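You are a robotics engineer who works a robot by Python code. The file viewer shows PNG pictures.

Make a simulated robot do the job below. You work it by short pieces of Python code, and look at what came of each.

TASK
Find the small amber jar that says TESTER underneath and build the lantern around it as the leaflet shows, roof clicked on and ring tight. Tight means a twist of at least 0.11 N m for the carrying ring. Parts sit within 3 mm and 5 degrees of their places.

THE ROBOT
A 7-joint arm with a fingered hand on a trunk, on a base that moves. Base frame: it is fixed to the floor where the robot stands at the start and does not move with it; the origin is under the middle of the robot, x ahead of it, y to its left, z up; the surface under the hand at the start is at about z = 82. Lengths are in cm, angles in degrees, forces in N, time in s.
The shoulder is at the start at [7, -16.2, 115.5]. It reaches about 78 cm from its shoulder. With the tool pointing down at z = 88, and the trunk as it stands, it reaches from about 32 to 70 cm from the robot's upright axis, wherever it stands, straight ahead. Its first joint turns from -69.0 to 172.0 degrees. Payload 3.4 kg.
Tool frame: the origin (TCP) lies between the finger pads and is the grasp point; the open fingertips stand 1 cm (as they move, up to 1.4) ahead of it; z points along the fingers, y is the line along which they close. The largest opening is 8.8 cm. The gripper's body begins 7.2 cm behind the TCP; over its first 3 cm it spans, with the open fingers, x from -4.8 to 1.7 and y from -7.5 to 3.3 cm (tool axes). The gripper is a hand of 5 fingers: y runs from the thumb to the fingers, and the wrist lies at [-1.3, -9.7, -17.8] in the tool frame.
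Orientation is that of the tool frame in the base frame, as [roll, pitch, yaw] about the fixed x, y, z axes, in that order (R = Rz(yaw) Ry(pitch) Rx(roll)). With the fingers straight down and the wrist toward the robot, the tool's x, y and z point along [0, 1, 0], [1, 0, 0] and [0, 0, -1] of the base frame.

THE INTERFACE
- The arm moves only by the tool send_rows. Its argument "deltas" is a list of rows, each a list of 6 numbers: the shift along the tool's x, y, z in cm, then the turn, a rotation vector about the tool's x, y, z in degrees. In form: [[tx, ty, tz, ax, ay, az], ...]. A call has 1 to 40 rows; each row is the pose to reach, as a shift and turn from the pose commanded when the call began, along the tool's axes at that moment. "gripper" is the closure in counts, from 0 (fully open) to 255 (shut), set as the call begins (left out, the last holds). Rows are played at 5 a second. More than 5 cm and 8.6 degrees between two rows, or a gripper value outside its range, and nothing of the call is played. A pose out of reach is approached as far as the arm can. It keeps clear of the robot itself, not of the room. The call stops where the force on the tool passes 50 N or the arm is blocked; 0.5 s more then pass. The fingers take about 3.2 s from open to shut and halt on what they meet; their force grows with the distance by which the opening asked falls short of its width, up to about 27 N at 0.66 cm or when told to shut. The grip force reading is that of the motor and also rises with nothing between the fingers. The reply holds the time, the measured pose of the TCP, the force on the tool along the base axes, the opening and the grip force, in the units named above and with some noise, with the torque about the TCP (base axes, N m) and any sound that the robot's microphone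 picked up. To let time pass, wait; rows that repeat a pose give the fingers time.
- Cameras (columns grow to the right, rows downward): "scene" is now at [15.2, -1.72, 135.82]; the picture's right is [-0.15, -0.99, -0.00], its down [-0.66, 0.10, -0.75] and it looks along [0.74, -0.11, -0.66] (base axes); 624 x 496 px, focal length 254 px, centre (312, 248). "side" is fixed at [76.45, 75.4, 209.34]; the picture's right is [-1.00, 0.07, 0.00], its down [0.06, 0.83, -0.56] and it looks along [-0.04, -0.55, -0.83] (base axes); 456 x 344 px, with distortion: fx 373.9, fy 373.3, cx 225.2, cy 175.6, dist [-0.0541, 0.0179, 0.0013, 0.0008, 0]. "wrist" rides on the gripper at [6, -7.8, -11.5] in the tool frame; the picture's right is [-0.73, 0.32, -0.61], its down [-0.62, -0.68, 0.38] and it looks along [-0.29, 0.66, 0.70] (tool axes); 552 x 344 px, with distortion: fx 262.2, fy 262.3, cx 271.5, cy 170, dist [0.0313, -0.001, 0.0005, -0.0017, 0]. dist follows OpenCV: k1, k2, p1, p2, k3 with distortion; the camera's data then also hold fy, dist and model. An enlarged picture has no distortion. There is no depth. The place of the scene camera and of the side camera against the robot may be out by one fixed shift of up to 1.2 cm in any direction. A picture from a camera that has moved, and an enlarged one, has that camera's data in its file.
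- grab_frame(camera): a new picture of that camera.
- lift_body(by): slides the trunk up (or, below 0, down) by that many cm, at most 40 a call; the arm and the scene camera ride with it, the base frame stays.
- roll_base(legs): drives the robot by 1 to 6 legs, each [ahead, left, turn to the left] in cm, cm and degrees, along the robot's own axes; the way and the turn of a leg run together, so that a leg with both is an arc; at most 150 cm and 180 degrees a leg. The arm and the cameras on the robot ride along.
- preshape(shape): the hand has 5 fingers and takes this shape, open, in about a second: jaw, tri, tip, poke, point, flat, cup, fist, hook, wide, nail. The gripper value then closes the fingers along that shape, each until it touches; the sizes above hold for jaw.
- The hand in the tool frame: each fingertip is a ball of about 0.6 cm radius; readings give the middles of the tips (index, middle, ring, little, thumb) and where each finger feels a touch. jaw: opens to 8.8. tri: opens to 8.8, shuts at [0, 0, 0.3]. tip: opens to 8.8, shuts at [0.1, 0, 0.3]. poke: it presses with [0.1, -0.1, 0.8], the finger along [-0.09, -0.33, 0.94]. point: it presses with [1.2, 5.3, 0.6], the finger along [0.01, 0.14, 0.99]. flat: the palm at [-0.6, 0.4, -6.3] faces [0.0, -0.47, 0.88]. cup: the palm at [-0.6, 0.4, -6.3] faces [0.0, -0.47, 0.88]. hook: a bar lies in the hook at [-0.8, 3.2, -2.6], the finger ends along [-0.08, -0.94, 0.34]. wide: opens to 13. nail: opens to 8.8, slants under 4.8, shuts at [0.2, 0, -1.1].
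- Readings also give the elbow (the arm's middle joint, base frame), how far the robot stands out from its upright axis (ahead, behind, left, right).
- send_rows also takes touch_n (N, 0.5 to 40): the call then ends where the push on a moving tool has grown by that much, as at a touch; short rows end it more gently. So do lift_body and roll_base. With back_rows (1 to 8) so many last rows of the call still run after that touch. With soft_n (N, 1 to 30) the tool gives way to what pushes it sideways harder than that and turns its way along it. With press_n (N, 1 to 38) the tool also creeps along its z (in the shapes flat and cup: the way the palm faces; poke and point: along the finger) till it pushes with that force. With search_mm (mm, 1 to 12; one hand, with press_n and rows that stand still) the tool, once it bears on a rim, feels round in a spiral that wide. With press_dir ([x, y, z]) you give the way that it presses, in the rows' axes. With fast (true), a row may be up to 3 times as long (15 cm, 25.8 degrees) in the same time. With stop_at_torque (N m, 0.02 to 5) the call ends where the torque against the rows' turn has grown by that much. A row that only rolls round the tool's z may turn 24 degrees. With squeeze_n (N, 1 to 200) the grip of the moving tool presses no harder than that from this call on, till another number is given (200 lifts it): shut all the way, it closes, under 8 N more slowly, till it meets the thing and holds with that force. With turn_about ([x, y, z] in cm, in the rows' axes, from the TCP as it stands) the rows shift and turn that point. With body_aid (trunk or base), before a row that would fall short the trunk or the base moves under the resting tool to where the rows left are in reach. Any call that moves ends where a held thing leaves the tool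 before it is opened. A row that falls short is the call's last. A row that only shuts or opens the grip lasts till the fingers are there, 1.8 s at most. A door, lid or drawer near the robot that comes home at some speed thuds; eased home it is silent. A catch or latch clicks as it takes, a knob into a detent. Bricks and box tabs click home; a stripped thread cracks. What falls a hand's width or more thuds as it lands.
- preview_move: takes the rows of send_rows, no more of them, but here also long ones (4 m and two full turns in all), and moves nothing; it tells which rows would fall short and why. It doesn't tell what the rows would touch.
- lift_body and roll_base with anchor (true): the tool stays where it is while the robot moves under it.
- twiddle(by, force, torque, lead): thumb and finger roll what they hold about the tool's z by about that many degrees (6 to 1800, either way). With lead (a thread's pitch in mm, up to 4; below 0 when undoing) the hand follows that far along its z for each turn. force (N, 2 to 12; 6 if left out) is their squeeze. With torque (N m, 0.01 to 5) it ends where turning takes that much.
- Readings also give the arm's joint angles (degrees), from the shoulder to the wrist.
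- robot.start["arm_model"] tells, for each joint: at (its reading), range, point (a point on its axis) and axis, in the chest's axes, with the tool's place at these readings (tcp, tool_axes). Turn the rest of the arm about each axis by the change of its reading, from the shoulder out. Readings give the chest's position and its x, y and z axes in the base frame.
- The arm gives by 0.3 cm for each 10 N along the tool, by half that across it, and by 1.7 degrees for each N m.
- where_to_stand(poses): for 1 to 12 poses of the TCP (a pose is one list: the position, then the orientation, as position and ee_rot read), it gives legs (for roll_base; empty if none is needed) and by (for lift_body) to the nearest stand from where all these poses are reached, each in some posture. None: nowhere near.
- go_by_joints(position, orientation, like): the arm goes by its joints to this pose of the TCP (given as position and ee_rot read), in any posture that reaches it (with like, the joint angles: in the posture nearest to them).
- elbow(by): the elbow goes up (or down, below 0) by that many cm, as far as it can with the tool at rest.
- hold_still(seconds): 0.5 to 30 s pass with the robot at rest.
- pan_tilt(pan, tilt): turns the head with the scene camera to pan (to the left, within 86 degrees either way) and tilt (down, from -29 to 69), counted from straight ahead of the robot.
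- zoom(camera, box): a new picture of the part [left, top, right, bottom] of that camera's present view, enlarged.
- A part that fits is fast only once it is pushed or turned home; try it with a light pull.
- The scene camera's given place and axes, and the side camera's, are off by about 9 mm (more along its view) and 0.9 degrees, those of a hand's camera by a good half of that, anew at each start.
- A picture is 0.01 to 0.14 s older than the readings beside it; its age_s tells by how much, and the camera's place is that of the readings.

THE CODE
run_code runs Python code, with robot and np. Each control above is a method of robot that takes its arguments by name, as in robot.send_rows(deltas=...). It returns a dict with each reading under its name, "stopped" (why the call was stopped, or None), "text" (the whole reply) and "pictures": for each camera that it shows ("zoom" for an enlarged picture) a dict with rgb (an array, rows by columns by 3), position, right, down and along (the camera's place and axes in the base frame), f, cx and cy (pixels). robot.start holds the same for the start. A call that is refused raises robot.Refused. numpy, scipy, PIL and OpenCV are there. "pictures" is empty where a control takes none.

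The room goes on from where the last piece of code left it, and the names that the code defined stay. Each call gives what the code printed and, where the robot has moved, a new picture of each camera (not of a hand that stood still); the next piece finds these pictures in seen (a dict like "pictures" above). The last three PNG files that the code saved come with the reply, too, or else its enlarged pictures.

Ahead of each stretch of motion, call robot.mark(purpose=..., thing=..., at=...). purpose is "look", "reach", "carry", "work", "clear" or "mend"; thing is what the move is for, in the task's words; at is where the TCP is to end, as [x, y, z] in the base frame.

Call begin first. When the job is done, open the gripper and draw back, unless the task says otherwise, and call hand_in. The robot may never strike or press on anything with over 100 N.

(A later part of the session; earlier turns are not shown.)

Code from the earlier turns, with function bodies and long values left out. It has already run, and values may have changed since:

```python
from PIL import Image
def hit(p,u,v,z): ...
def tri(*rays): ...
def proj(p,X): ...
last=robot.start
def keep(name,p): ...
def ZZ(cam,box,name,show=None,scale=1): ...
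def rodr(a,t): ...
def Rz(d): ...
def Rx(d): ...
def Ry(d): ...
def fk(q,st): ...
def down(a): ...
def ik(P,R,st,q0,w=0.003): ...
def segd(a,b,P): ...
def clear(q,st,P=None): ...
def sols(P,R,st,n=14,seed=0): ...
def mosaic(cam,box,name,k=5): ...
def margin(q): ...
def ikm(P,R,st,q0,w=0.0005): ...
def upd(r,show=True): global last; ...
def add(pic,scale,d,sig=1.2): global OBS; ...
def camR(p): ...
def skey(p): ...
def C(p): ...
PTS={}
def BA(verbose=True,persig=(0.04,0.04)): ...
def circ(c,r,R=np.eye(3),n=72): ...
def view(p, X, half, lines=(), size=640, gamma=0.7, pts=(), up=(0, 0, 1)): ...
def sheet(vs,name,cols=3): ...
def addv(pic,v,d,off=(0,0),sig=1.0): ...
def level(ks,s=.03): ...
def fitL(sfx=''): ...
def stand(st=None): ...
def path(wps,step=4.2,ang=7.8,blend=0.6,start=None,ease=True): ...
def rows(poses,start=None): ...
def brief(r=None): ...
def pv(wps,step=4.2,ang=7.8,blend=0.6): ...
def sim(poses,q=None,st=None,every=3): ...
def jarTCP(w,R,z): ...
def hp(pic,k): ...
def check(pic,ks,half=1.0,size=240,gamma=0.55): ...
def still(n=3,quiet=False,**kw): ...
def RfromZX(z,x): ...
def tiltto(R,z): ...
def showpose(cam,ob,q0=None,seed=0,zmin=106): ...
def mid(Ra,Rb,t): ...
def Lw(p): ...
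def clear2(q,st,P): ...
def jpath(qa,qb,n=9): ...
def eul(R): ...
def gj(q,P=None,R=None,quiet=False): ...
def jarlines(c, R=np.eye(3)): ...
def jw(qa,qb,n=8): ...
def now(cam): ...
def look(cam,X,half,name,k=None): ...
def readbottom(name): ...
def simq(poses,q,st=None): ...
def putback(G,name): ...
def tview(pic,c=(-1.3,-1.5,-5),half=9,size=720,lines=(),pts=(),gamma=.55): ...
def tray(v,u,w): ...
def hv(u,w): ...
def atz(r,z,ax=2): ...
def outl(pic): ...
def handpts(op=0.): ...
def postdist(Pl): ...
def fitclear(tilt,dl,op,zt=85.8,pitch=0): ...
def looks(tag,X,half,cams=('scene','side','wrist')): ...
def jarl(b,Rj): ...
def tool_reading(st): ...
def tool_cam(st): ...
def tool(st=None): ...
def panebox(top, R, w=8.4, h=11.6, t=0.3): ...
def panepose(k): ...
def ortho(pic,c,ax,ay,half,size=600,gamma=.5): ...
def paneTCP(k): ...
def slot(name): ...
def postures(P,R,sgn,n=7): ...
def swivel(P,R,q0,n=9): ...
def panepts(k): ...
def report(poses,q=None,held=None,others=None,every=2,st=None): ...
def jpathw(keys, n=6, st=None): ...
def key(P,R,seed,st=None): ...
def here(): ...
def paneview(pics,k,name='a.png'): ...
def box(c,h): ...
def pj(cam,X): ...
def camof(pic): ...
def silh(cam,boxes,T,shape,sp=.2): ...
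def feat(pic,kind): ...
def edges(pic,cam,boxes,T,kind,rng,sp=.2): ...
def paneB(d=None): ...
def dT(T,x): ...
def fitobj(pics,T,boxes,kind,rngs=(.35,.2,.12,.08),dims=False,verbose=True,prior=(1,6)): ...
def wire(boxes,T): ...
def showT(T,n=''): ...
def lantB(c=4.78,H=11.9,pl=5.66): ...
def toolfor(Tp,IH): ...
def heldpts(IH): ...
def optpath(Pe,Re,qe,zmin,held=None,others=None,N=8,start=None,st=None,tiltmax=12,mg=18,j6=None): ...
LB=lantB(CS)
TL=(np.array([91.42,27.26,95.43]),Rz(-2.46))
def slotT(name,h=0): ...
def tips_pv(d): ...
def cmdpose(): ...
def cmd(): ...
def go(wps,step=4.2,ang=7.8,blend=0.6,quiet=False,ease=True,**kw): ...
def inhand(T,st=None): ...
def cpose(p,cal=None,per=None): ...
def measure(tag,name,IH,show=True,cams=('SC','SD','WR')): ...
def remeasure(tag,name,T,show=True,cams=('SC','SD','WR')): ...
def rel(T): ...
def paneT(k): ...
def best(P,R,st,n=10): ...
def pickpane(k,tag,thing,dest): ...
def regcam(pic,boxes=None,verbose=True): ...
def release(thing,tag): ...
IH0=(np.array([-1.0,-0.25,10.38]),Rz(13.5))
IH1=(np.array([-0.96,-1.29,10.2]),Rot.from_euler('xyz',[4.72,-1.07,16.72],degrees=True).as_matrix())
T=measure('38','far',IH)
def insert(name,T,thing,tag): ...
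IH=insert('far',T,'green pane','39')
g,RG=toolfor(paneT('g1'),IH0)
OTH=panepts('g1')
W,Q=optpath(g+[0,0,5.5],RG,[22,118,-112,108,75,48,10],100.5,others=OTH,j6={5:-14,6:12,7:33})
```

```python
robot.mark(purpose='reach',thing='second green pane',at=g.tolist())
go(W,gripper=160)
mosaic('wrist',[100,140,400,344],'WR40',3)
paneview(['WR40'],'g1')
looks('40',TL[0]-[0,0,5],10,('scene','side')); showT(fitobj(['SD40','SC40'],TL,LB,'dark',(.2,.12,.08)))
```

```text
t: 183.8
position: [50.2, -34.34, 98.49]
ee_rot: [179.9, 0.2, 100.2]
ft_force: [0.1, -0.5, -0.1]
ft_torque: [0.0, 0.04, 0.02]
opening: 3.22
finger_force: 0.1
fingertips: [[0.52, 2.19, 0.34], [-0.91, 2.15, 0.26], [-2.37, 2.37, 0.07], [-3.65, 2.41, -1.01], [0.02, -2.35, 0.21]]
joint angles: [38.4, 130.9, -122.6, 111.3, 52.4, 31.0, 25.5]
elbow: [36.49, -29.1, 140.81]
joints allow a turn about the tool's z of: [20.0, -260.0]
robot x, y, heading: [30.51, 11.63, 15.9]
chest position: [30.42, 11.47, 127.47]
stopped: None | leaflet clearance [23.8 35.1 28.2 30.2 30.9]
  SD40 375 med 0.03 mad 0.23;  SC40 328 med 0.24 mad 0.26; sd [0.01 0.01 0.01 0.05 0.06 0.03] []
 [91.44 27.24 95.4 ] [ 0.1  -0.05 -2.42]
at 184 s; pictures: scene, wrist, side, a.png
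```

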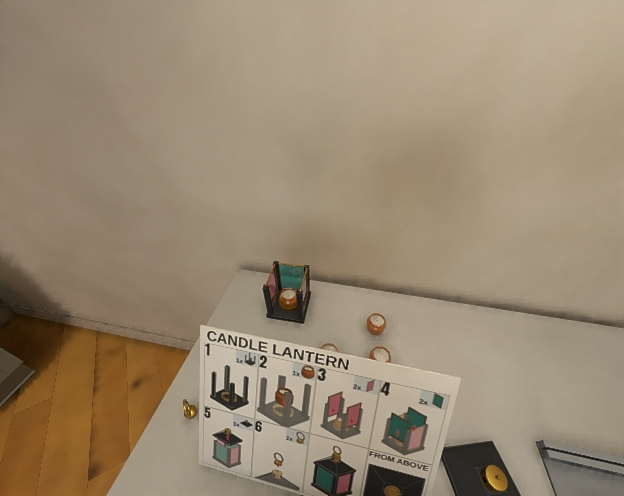

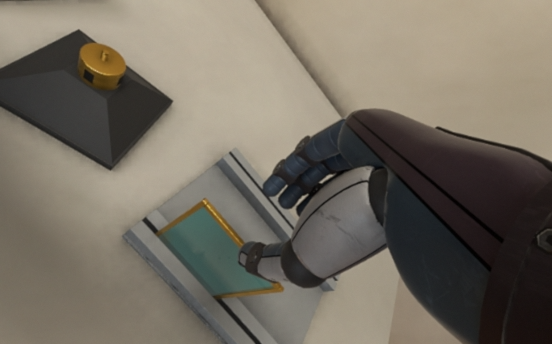

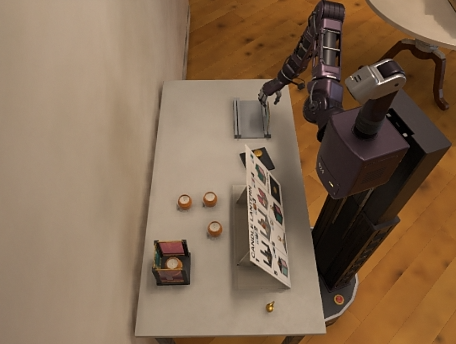

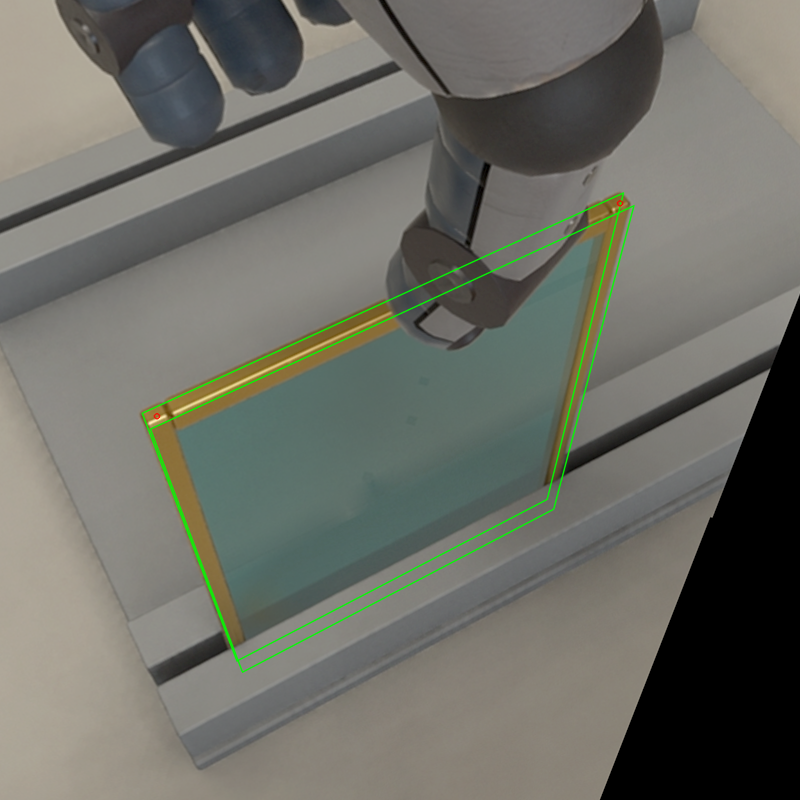

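```python
mosaic('wrist',[0,15,190,185],'WR40roof',4)
def pickpane(k,tag,thing,dest):
    g,RG=toolfor(paneT(k),IH0)
    go([(g,RG)],step=2.5,quiet=True); print(last['position'],g,last['stopped'])
    still(1,gripper=255,squeeze_n=200,quiet=True)
    mosaic('wrist',[20,0,230,150],'WR41roof',4)
    robot.mark(purpose='carry',thing=thing,at=toolfor(slotT(dest,-11.9),IH0)[0].tolist())
    go([(g+[0,0,4],RG)],step=1.6)
    mosaic('wrist',[140,130,370,320],'WR'+tag,3); look('side',g,9,'SD'+tag)
    P,R=cmd(); T=fitobj(['WR'+tag,'SD'+tag],(P+R@IH1[0],R@IH1[1]),paneB(),'gold',(.5,.3,.15,.08))
    sheet([view(p,T[0]+[0,0,7],7,wire(paneB(),T),600,.7) for p in ['WR'+tag,'SD'+tag]],'a.png')
    IH=inhand(T); showT(IH,'inhand'); return IH
IH=pickpane('g1','41','second green pane','near')
ROOF=np.array([PTS['stud']+[dx,dy,dz] for dx,dy,dz in[(0,0,0),(2,0,-1),(-2,0,-1),(0,2,-1),(0,-2,-1)]]+[PTS[k] for k in('rFL','rFR','rBL','rBR')])
hv_=toolfor(slotT('near',2.2),IH)
W2,Q2=optpath(*hv_,[105,14,-115,89,60,-60,88],101.5,held=heldpts(IH),others=ROOF,j6={1:24,2:4,3:-20})
report(path(W2+[toolfor(slotT('near',-11.9),IH)]),held=heldpts(IH),others=ROOF); pv(W2+[toolfor(slotT('near',-11.9),IH)]);
```

```text
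[50.2, -34.59, 92.94] [ 50.23 -34.6   92.88] None
t: 188.4
position: [50.35, -34.65, 96.83]
ee_rot: [179.8, 0.1, 99.7]
ft_force: [0.3, 0.0, -0.3]
ft_torque: [0.0, 0.01, 0.0]
opening: 0.0
finger_force: 27.1
fingertips: [[0.44, 0.36, 0.38], [-0.7, 0.01, 0.19], [-2.31, -0.16, -0.09], [-3.68, -0.03, -0.88], [0.21, -0.63, 0.18]]
touch: [[0.62, 0.12, 0.4], [-0.64, -0.18, 0.06], [-2.14, -0.65, -0.11], -, [0.07, -0.36, 0.28]]
joint angles: [41.7, 129.0, -125.0, 109.9, 53.9, 29.8, 23.6]
elbow: [36.48, -30.23, 139.4]
joints allow a turn about the tool's z of: [20.0, -260.0]
robot x, y, heading: [30.51, 11.63, 15.9]
chest position: [30.41, 11.46, 127.47]
stopped: None | leaflet clearance [23.8 34.7 28.1 29.7 30.8]
  WR41 183 med -0.04 mad 0.17;  SD41 120 med 0.12 mad 0.34; sd [0.01 0.01 0.01 0.04 0.04 0.06] []
inhand [-1.03 -1.23 10.2 ] [ 4.35 -2.3  16.35]
cost 54.2 end [ 100.   19. -109.   92.   55.  -66.   89.] err 0.01 maxtilt 12.0
 0 [ 52.1 -33.8  97.6] [  40  128 -122  111   56   30   24] e0.0 m18 leaf 23.8 lant 54.4 oth 13.7 | held leaf 25.7 lant 63.3 jars 39.2 oth 8.1
 2 [ 58.8 -30.5 100.7] [  38  129 -110  117   60   27   25] e0.0 m17 leaf 21.5 lant 54.4 oth 13.1 | held leaf 21.9 lant 56.3 jars 31.6 oth 8.6
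 4 [ 65.5 -26.1 101.5] [  43  125 -100  121   68   14   23] e0.0 m22 leaf 17.4 lant 49.5 oth 13.3 | held leaf 18.2 lant 48.8 jars 24.1 oth 9.1
 6 [ 71.8 -20.8 101.7] [  67  117 -101  123   62  -11   31] e0.0 m20 leaf 11.4 lant 42.4 oth 14.3 | held leaf 16.3 lant 41.4 jars 17.0 oth 12.1
 8 [ 77.4 -15.  102.4] [  76  105 -100  123   54  -25   45] e0.0 m21 leaf 6.9 lant 35.5 oth 17.9 | held leaf 16.7 lant 34.1 jars 11.3 oth 16.4
10 [ 82.1  -8.4 103.5] [ 79  91 -97 120  52 -35  54] e0.0 m24 leaf 7.7 lant 28.5 oth 23.4 | held leaf 19.3 lant 26.6 jars 9.2 oth 22.6
12 [ 85.3  -1.  104.6] [ 82  77 -95 117  52 -44  61] e0.0 m27 leaf 10.8 lant 21.5 oth 28.5 | held leaf 21.3 lant 18.9 jars 7.9 oth 27.0
14 [ 87.5   6.8 106. ] [ 85  62 -93 112  51 -53  67] e0.0 m27 leaf 13.0 lant 15.1 oth 31.1 | held leaf 22.5 lant 11.3 jars 8.5 oth 31.7
16 [ 88.7  14.7 107.7] [ 89  48 -95 106  51 -61  73] e0.0 m20 leaf 13.9 lant 10.4 oth 32.4 | held leaf 22.9 lant 4.7 jars 12.6 oth 37.1
18 [ 88.3  22.6 108.5] [  95   32 -102   99   51  -65   82] e0.0 m16 leaf 14.0 lant 8.6 oth 35.1 | held leaf 22.0 lant 3.2 jars 15.7 oth 41.9
20 [ 86.8  28.1 105.5] [  97   18 -111   92   52  -64   91] e0.0 m16 leaf 10.3 lant 5.5 oth 36.6 | held leaf 20.8 lant 0.4 jars 15.2 oth 43.7
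22 [86.8 28.4 97.5] [  90   15 -117   86   44  -58   98] e0.0 m22 leaf 6.8 lant -2.5 oth 35.3 | held leaf 24.0 lant 0.3 jars 12.7 oth 42.3
24 [86.8 28.4 93.8] [  86   13 -119   82   40  -56  100] e0.0 m25 leaf 5.4 lant -4.0 oth 34.3 | held leaf 25.8 lant 0.0 jars 12.7 oth 42.1
25 rows: every row is in reach
fingertips at the last pose, as now bent (base frame): [[86.8, 29.1, 93.4], [86.8, 27.8, 93.6], [86.9, 26.2, 93.8], [87.3, 25.0, 94.7], [85.8, 28.5, 93.5]]
at 188 s; pictures: scene, wrist, side, a.png
```

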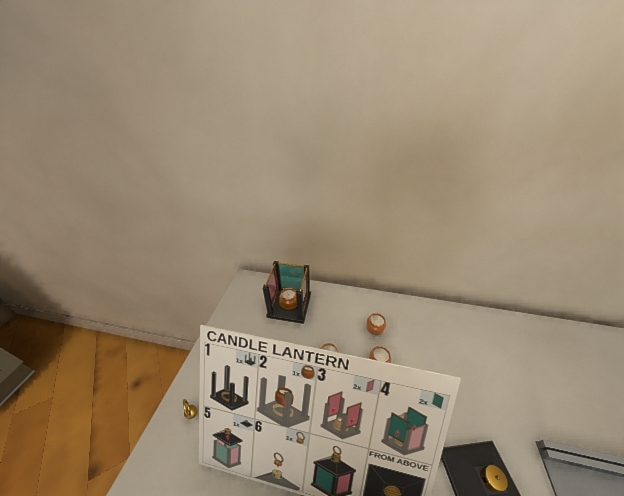

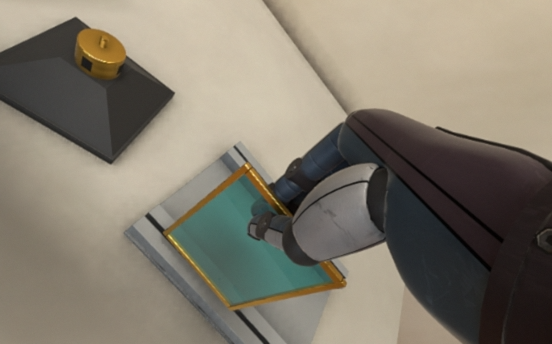

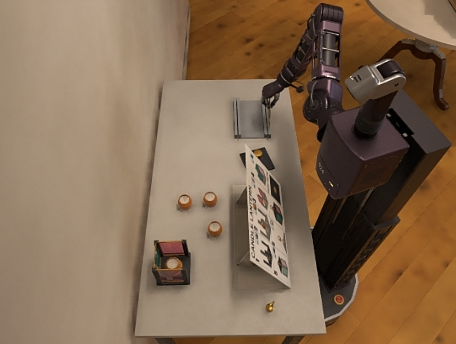

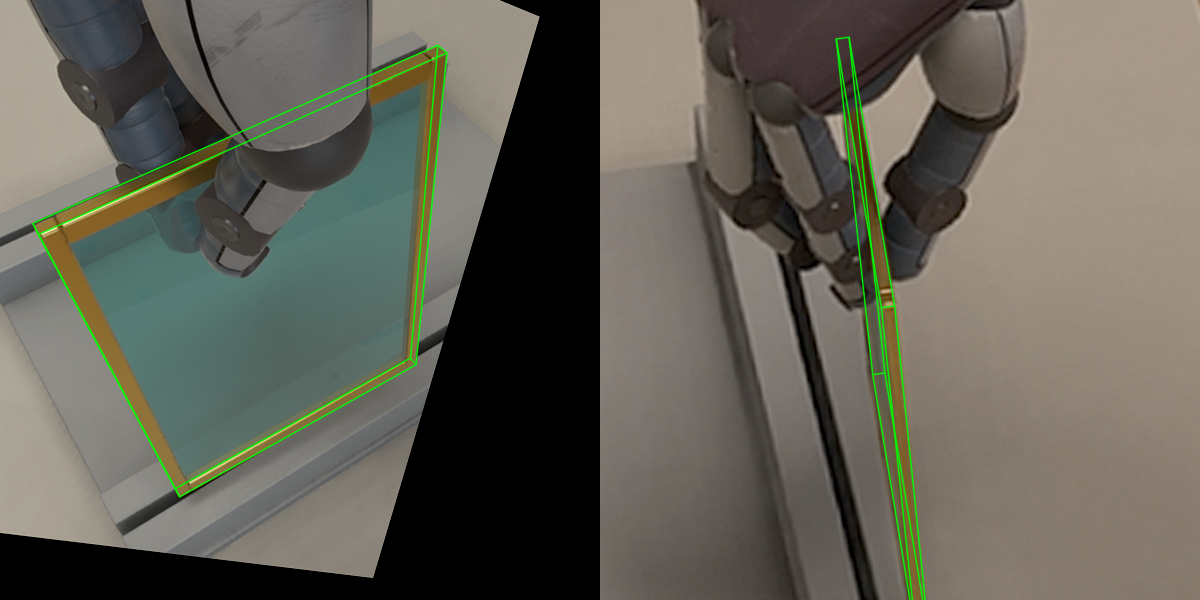

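```python
go(W2,step=4)
T=measure('42','near',IH)
e=T[0]-slotT('near',2.2)[0]
if last['stopped'] is None and np.linalg.norm(e)<.5:
    Image.open('a.png').save('b.png')
    IH=rel(T)
    go([toolfor(slotT('near',0.3),IH)],step=1.0,ang=2,quiet=True)
    T=measure('43','near',IH)
    report(path([toolfor(slotT('near',-11.9),IH)]))
```

```text
t: 194.0
position: [86.98, 28.38, 107.83]
ee_rot: [175.1, -0.8, 104.2]
ft_force: [0.0, 0.6, -0.9]
ft_torque: [-0.02, -0.01, 0.0]
opening: 0.0
finger_force: 26.6
fingertips: [[0.64, 0.38, 0.29], [-0.9, 0.13, 0.21], [-2.38, -0.16, 0.02], [-3.68, -0.03, -0.88], [0.17, -0.64, 0.24]]
touch: [[0.55, 0.14, 0.42], [-0.77, -0.23, 0.11], [-2.26, -0.61, -0.14], -, [0.13, -0.36, 0.19]]
joint angles: [89.5, 21.2, -94.7, 93.6, 47.7, -75.3, 82.1]
elbow: [72.44, -1.75, 127.27]
joints allow a turn about the tool's z of: [70.0, -110.0]
robot x, y, heading: [30.51, 11.63, 15.9]
chest position: [30.67, 11.74, 127.57]
stopped: None | leaflet clearance [13.  14.4 14.8 12.1 14.1]
 reg SC42 212 [-0.03  0.01  0.06 -0.   -0.    0.  ] mad 0.17
 reg SD42 247 [ 0.02  0.02 -0.    0.    0.01 -0.02] mad 0.13
 reg WR42 178 [ 0.02 -0.06 -0.01 -0.04 -0.02 -0.08] mad 0.16
  SC42 187 med 0.24 mad 0.39;  SD42 100 med -0.7 mad 0.86;  WR42 148 med 0.04 mad 0.25; sd [0.01 0.01 0.01 0.04 0.04 0.06] []
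corner -1 along,across,depth [0.012, 0.167, -2.128]
corner 1 along,across,depth [0.005, -0.166, -2.17]
height 2.15 rot [ 0.3   0.28 -2.26]
inhand [-1.07 -1.26 10.22] [ 4.87 -1.79 14.25]
 reg SC43 199 [-0.04  0.01  0.07 -0.   -0.   -0.01] mad 0.17
 reg SD43 226 [ 0.02  0.01 -0.01  0.    0.01 -0.02] mad 0.16
 reg WR43 184 [-0.03  0.04  0.12 -0.02 -0.02 -0.06] mad 0.15
  SC43 161 med 0.26 mad 0.49;  SD43 83 med -0.51 mad 0.76;  WR43 149 med 0.14 mad 0.56; sd [0.01 0.01 0.01 0.05 0.04 0.07] []
corner -1 along,across,depth [-0.006, -0.063, -0.306]
corner 1 along,across,depth [-0.006, -0.062, -0.336]
height 0.32 rot [0.03 0.2  0.01]
inhand [-0.94 -1.28 10.09] [ 4.87 -1.74 14.23]
 0 [ 86.9  28.2 104.1] [  90   19 -103   92   46  -71   90] e0.0 m9 leaf 9.4 lant 4.2
 2 [86.8 28.4 97.1] [  87   16 -113   87   41  -63   98] e0.0 m18 leaf 6.3 lant -2.9
 4 [86.8 28.4 93.9] [  85   13 -117   83   39  -59  101] e0.0 m21 leaf 5.1 lant -4.0
at 195 s; pictures: scene, wrist, side, b.png, a.png
```

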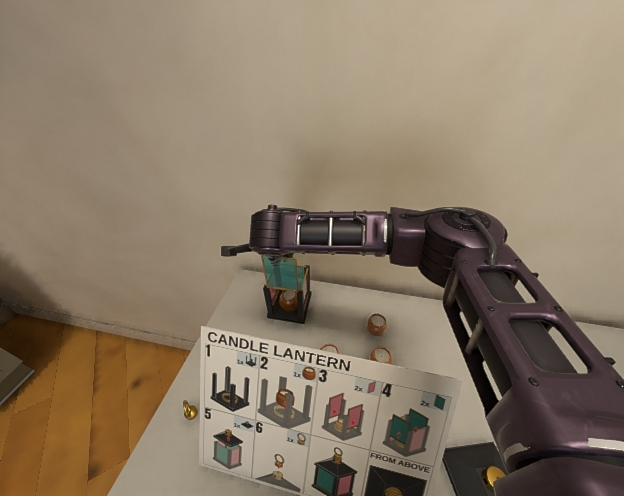

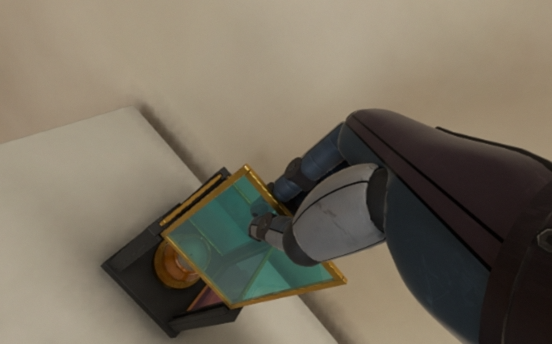

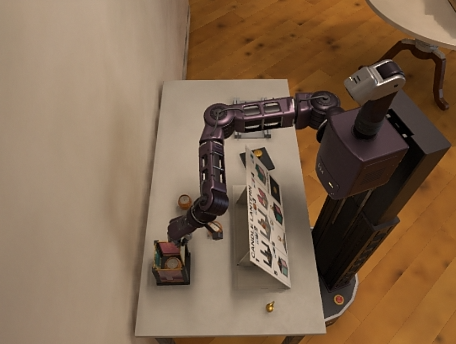

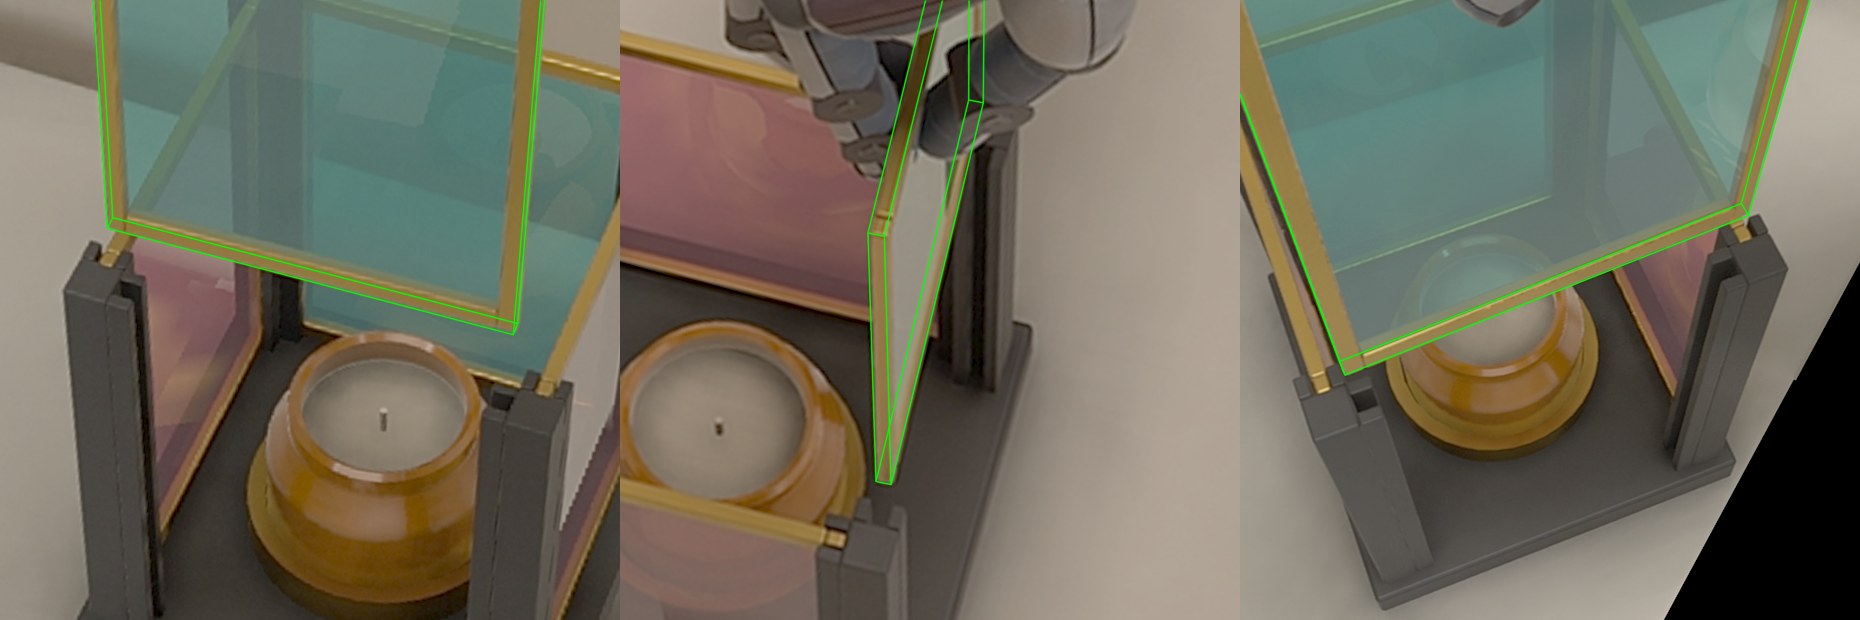

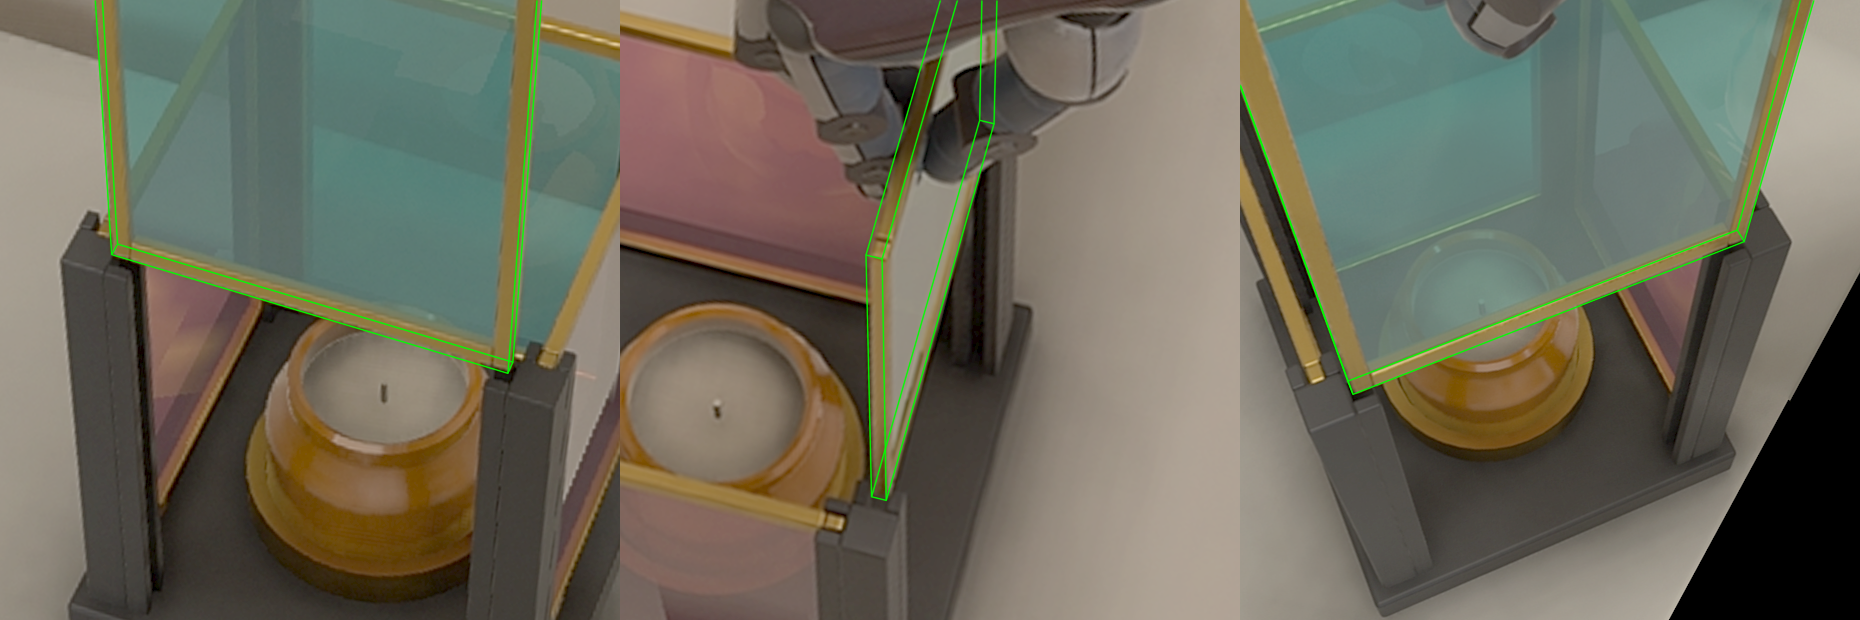

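```python
S=slotT('near'); cs=[S[0]+S[1]@[s*4.2,0,0] for s in(1,-1)]
L=[(l,(0,255,0)) for l in wire(paneB(),T)]+[(l,(0,255,255)) for l in wire(LB,TL) if l[:,2].min()>95]
sheet([view(p,c,1.5,l,450,.55) for l in((),L) for p,c in[('SD43',cs[0]),('WR43',cs[0]),('WR43',cs[1]),('SC43',cs[1])]],'a.png',4)
```

```text
at 195 s; pictures: a.png
```

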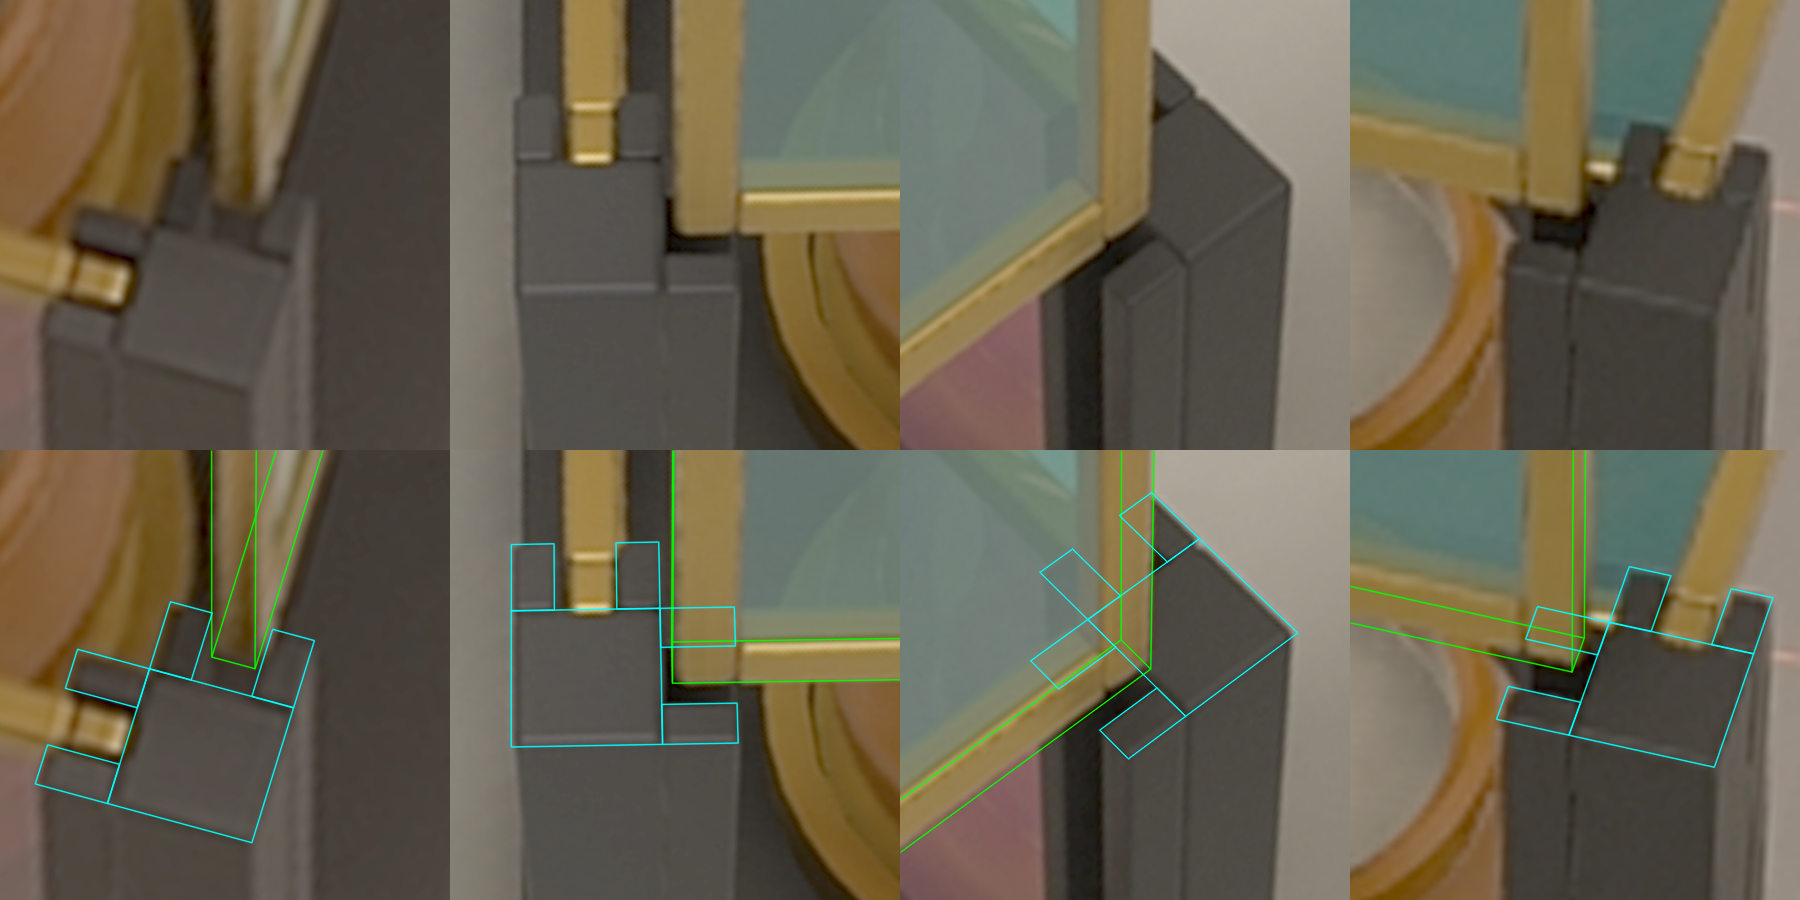

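```python
T=(T[0]-[0.01,0,0],T[1])
IH=insert('near',T,'second green pane','44')
rc=np.mean([PTS[k] for k in('rFL','rFR','rBL','rBR')],0); print(rc,PTS['stud'])
RV=[view(p,rc+[0,0,2.5],8.5,(),620,.5) for p in('SC0','SC29roof','WR0','WR40roof','WR41roof','SD0')]; sheet(RV,'b.png')
```

```text
t: 201.6
position: [86.93, 28.48, 93.6]
ee_rot: [174.8, -0.6, 101.7]
ft_force: [0.3, 0.5, 2.1]
ft_torque: [-0.04, 0.03, -0.05]
opening: 0.0
finger_force: 27.4
fingertips: [[0.57, 0.38, 0.45], [-0.82, 0.13, 0.23], [-2.22, -0.2, 0.07], [-3.68, -0.03, -0.88], [-0.03, -0.73, 0.23]]
touch: [[0.63, 0.11, 0.41], [-0.73, -0.18, 0.14], [-2.07, -0.6, -0.04], -, [0.03, -0.37, 0.2]]
joint angles: [80.1, 15.0, -110.4, 82.7, 35.8, -62.4, 96.7]
elbow: [72.06, 1.33, 121.38]
joints allow a turn about the tool's z of: [70.0, -50.0]
robot x, y, heading: [30.52, 11.63, 15.9]
chest position: [30.59, 11.75, 127.6]
stopped: None | leaflet clearance [ 8.3  5.   6.   7.3 15.7]
depth by command -12.286412090724127
3.08
  SD44 242 med 0.01 mad 0.25; sd [0.02 0.06 0.13 0.35 0.14 0.05] []
 [91.43 27.25 95.5 ] [ 0.41 -0.04 -2.41]
[ 56.76 -17.03  82.92] [ 56.72 -17.12  89.16]
at 204 s; pictures: scene, wrist, side, a.png, b.png
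```

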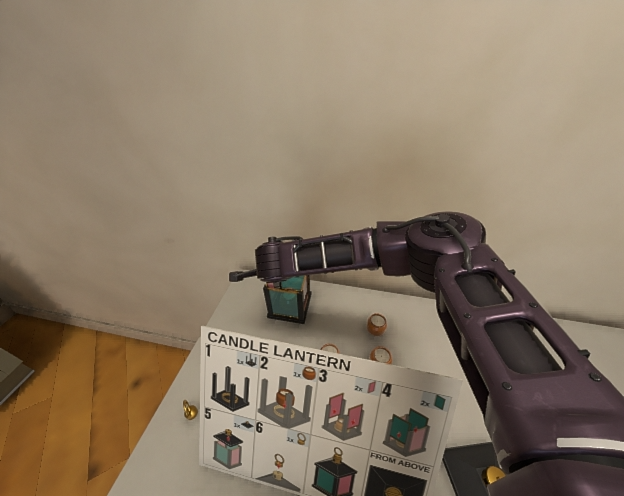

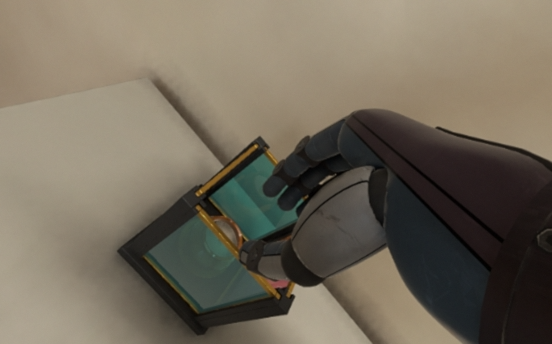

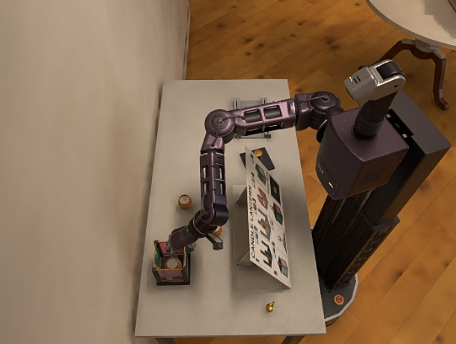

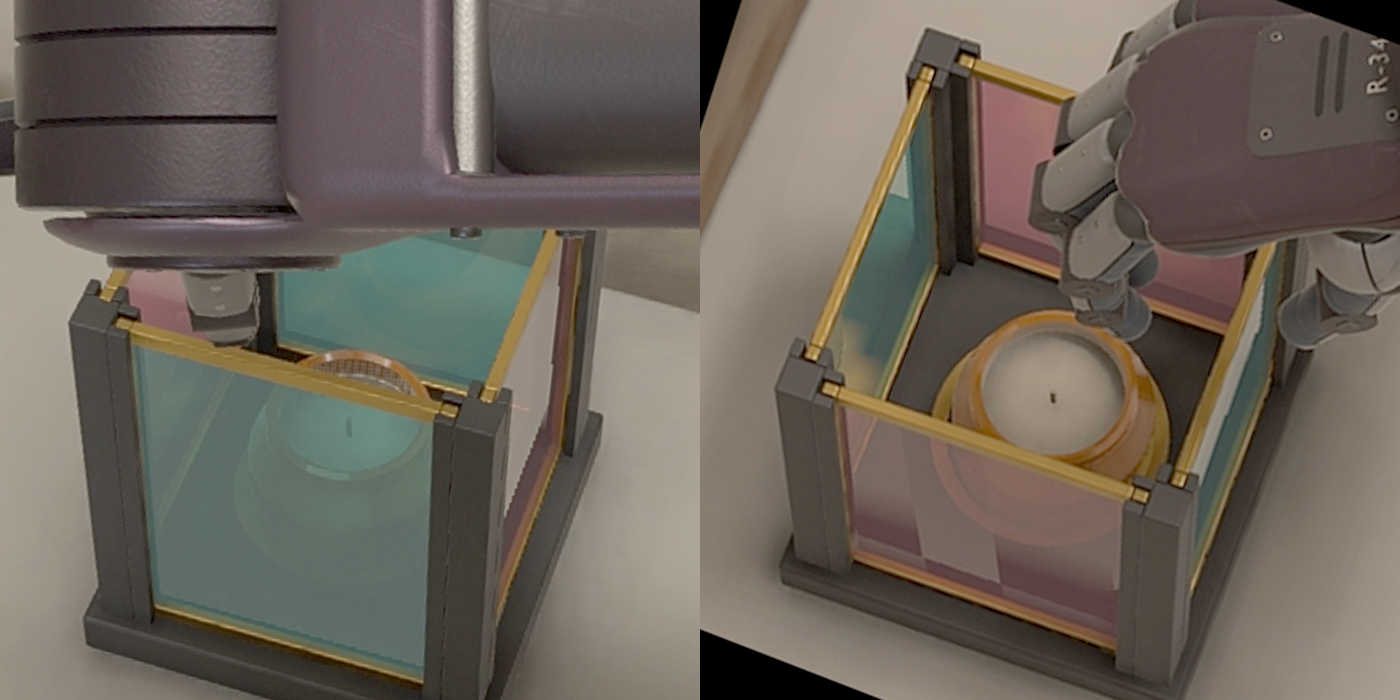

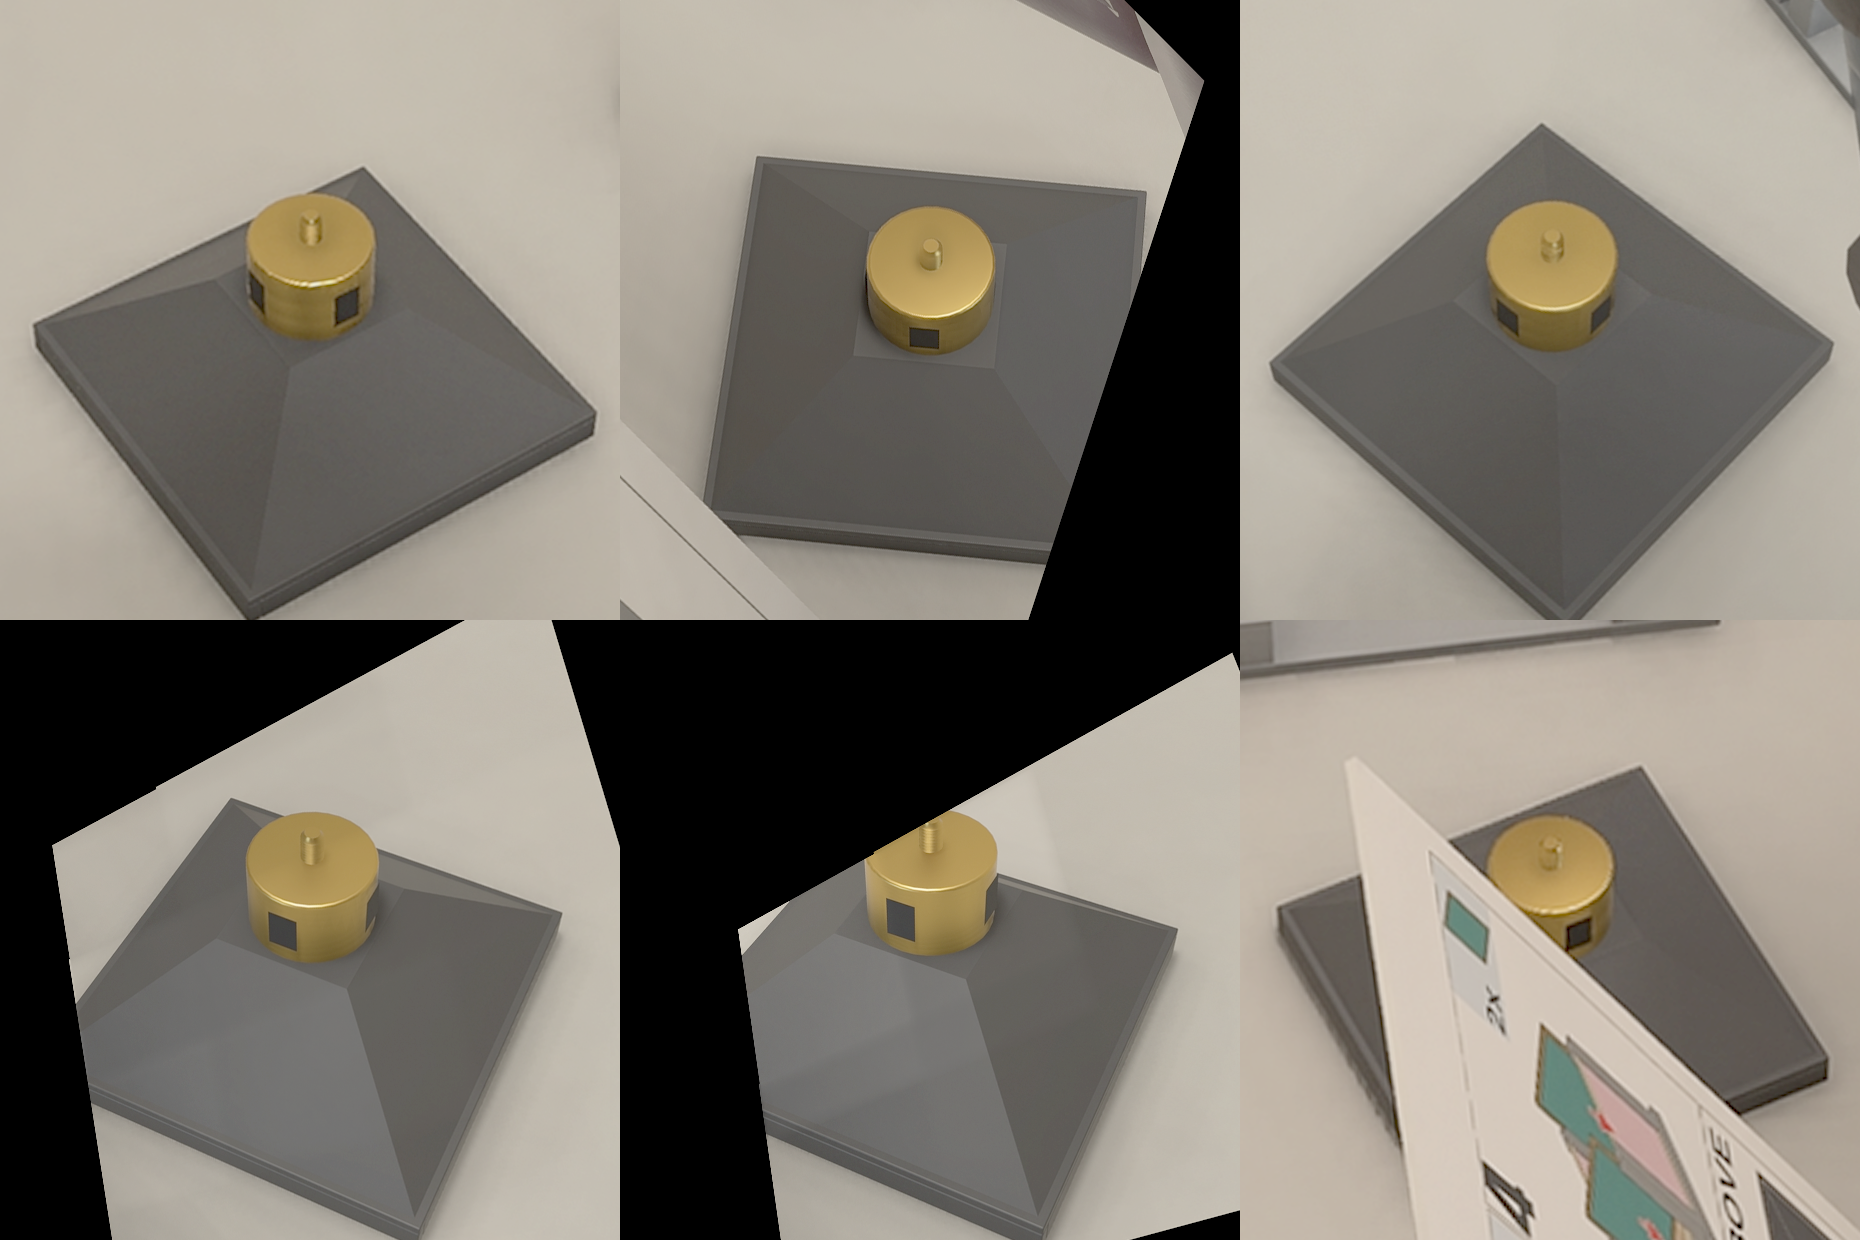

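```python
def roofB(h=5.75,t=.9): return [box([0,0,t/2],[h,h,t/2])]
TR=(np.array([56.76,-17.05,82.03]),Rz(13.3)); RP_=['SC0','SC29roof','WR0','WR40roof','SD0']
for h,t in[(5.7,.9),(5.75,.9),(5.8,.9),(5.75,.8),(5.75,1.)]: print(h,t); showT(fitobj(RP_,TR,roofB(h,t),'dark',(.3,.15,.1)))
def roofl(T,h=5.75,t=.9):
    L=wire(roofB(h,t),T)+[circ(T[0]+T[1]@[0,0,z],r,T[1]) for z,r in[(4.2,1.7),(6.35,1.7),(7.15,.25)]]
    return L+[T[0]+np.array([[a*1.92,b*1.92,4.2] for a,b in[(1,1),(1,-1),(-1,-1),(-1,1),(1,1)]])@T[1].T]
TR=fitobj(RP_,TR,roofB(),'dark',(.3,.15,.1),prior=(1,.02))
sheet([view(p,rc+[0,0,2.5],8.5,roofl(TR),620,.5) for p in('SC0','SC29roof','WR0','WR40roof','WR41roof','SD0')],'b.png')
for a in(-60,-30,0,30,60,80,100,120): print(a,best(np.array([56.75,-17.1,87.3]),down(a),stand()))
```

```text
5.7 0.9
  SC0 225 med -0.59 mad 0.65;  SC29roof 71 med -0.64 mad 1.17;  WR0 228 med -0.46 mad 0.52;  WR40roof 119 med -0.06 mad 0.6;  SD0 121 med 0.28 mad 0.56; sd [0.01 0.   0.01 0.09 0.07 0.05] []
 [ 56.64 -17.    82.2 ] [-1.16 -0.98 14.08]
5.75 0.9
  SC0 229 med -0.26 mad 0.27;  SC29roof 162 med -1.18 mad 1.18;  WR0 240 med 0.09 mad 0.65;  WR40roof 141 med -0.39 mad 0.6;  SD0 131 med 0.01 mad 0.28; sd [0.   0.   0.01 0.07 0.06 0.04] []
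 [ 56.72 -17.02  82.11] [-0.44 -0.54 14.26]
5.8 0.9
  SC0 229 med 0.0 mad 0.25;  SC29roof 162 med 0.58 mad 0.61;  WR0 234 med 0.57 mad 0.57;  WR40roof 142 med 0.26 mad 1.06;  SD0 159 med -0.23 mad 0.5; sd [0.   0.   0.   0.06 0.06 0.03] []
 [ 56.75 -17.04  82.05] [ 0.11  0.07 14.35]
5.75 0.8
  SC0 227 med -0.55 mad 0.57;  SC29roof 93 med -0.4 mad 0.98;  WR0 238 med -0.06 mad 0.35;  WR40roof 129 med -0.29 mad 0.71;  SD0 125 med 0.32 mad 0.58; sd [0.   0.   0.01 0.08 0.06 0.05] []
 [ 56.69 -17.02  82.21] [-0.67 -0.82 14.27]
5.75 1.0
  SC0 229 med -0.01 mad 0.24;  SC29roof 161 med -0.87 mad 0.87;  WR0 240 med 0.21 mad 0.82;  WR40roof 141 med -0.13 mad 0.32;  SD0 130 med -0.0 mad 0.24; sd [0.   0.   0.   0.06 0.05 0.03] []
 [ 56.74 -17.03  82.03] [-0.22 -0.2  14.23]
  SC0 229 med -0.28 mad 0.45;  SC29roof 150 med -1.18 mad 1.3;  WR0 240 med 0.05 mad 0.79;  WR40roof 141 med -0.38 mad 0.41;  SD0 132 med -0.22 mad 0.22; sd [0.   0.   0.01 0.02 0.02 0.02] []
-60 [None, None]
-30 [(3, [38, 89, -122, 138, 161, 78, -36], np.float64(3.6)), (3, [39, 89, -123, 138, -19, -78, 144], np.float64(3.6))]
0 [(11, [37, 96, -123, 133, 139, 54, -49], np.float64(8.5)), (11, [37, 96, -123, 133, -41, -54, 131], np.float64(8.5))]
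30 [(19, [42, 102, -123, 125, 114, 28, -49], np.float64(8.3)), (6, [67, 108, -141, 125, -59, -19, 119], np.float64(8.3))]
60 [(27, [47, 103, -120, 117, 32, 13, 11], np.float64(7.3)), (6, [79, 111, -141, 117, 141, -13, -104], np.float64(7.3))]
80 [(32, [38, 101, -107, 112, -12, 21, 41], np.float64(6.7)), (16, [69, 104, -131, 112, 144, -24, -118], np.float64(6.7))]
100 [(35, [47, 98, -109, 109, -39, 34, 54], np.float64(6.2)), (25, [63, 100, -122, 109, 136, -36, -122], np.float64(6.2))]
120 [(36, [44, 95, -102, 108, -53, 45, 53], np.float64(5.9)), (25, [67, 96, -122, 108, 124, -47, -125], np.float64(5.9))]
at 204 s; pictures: b.png
```

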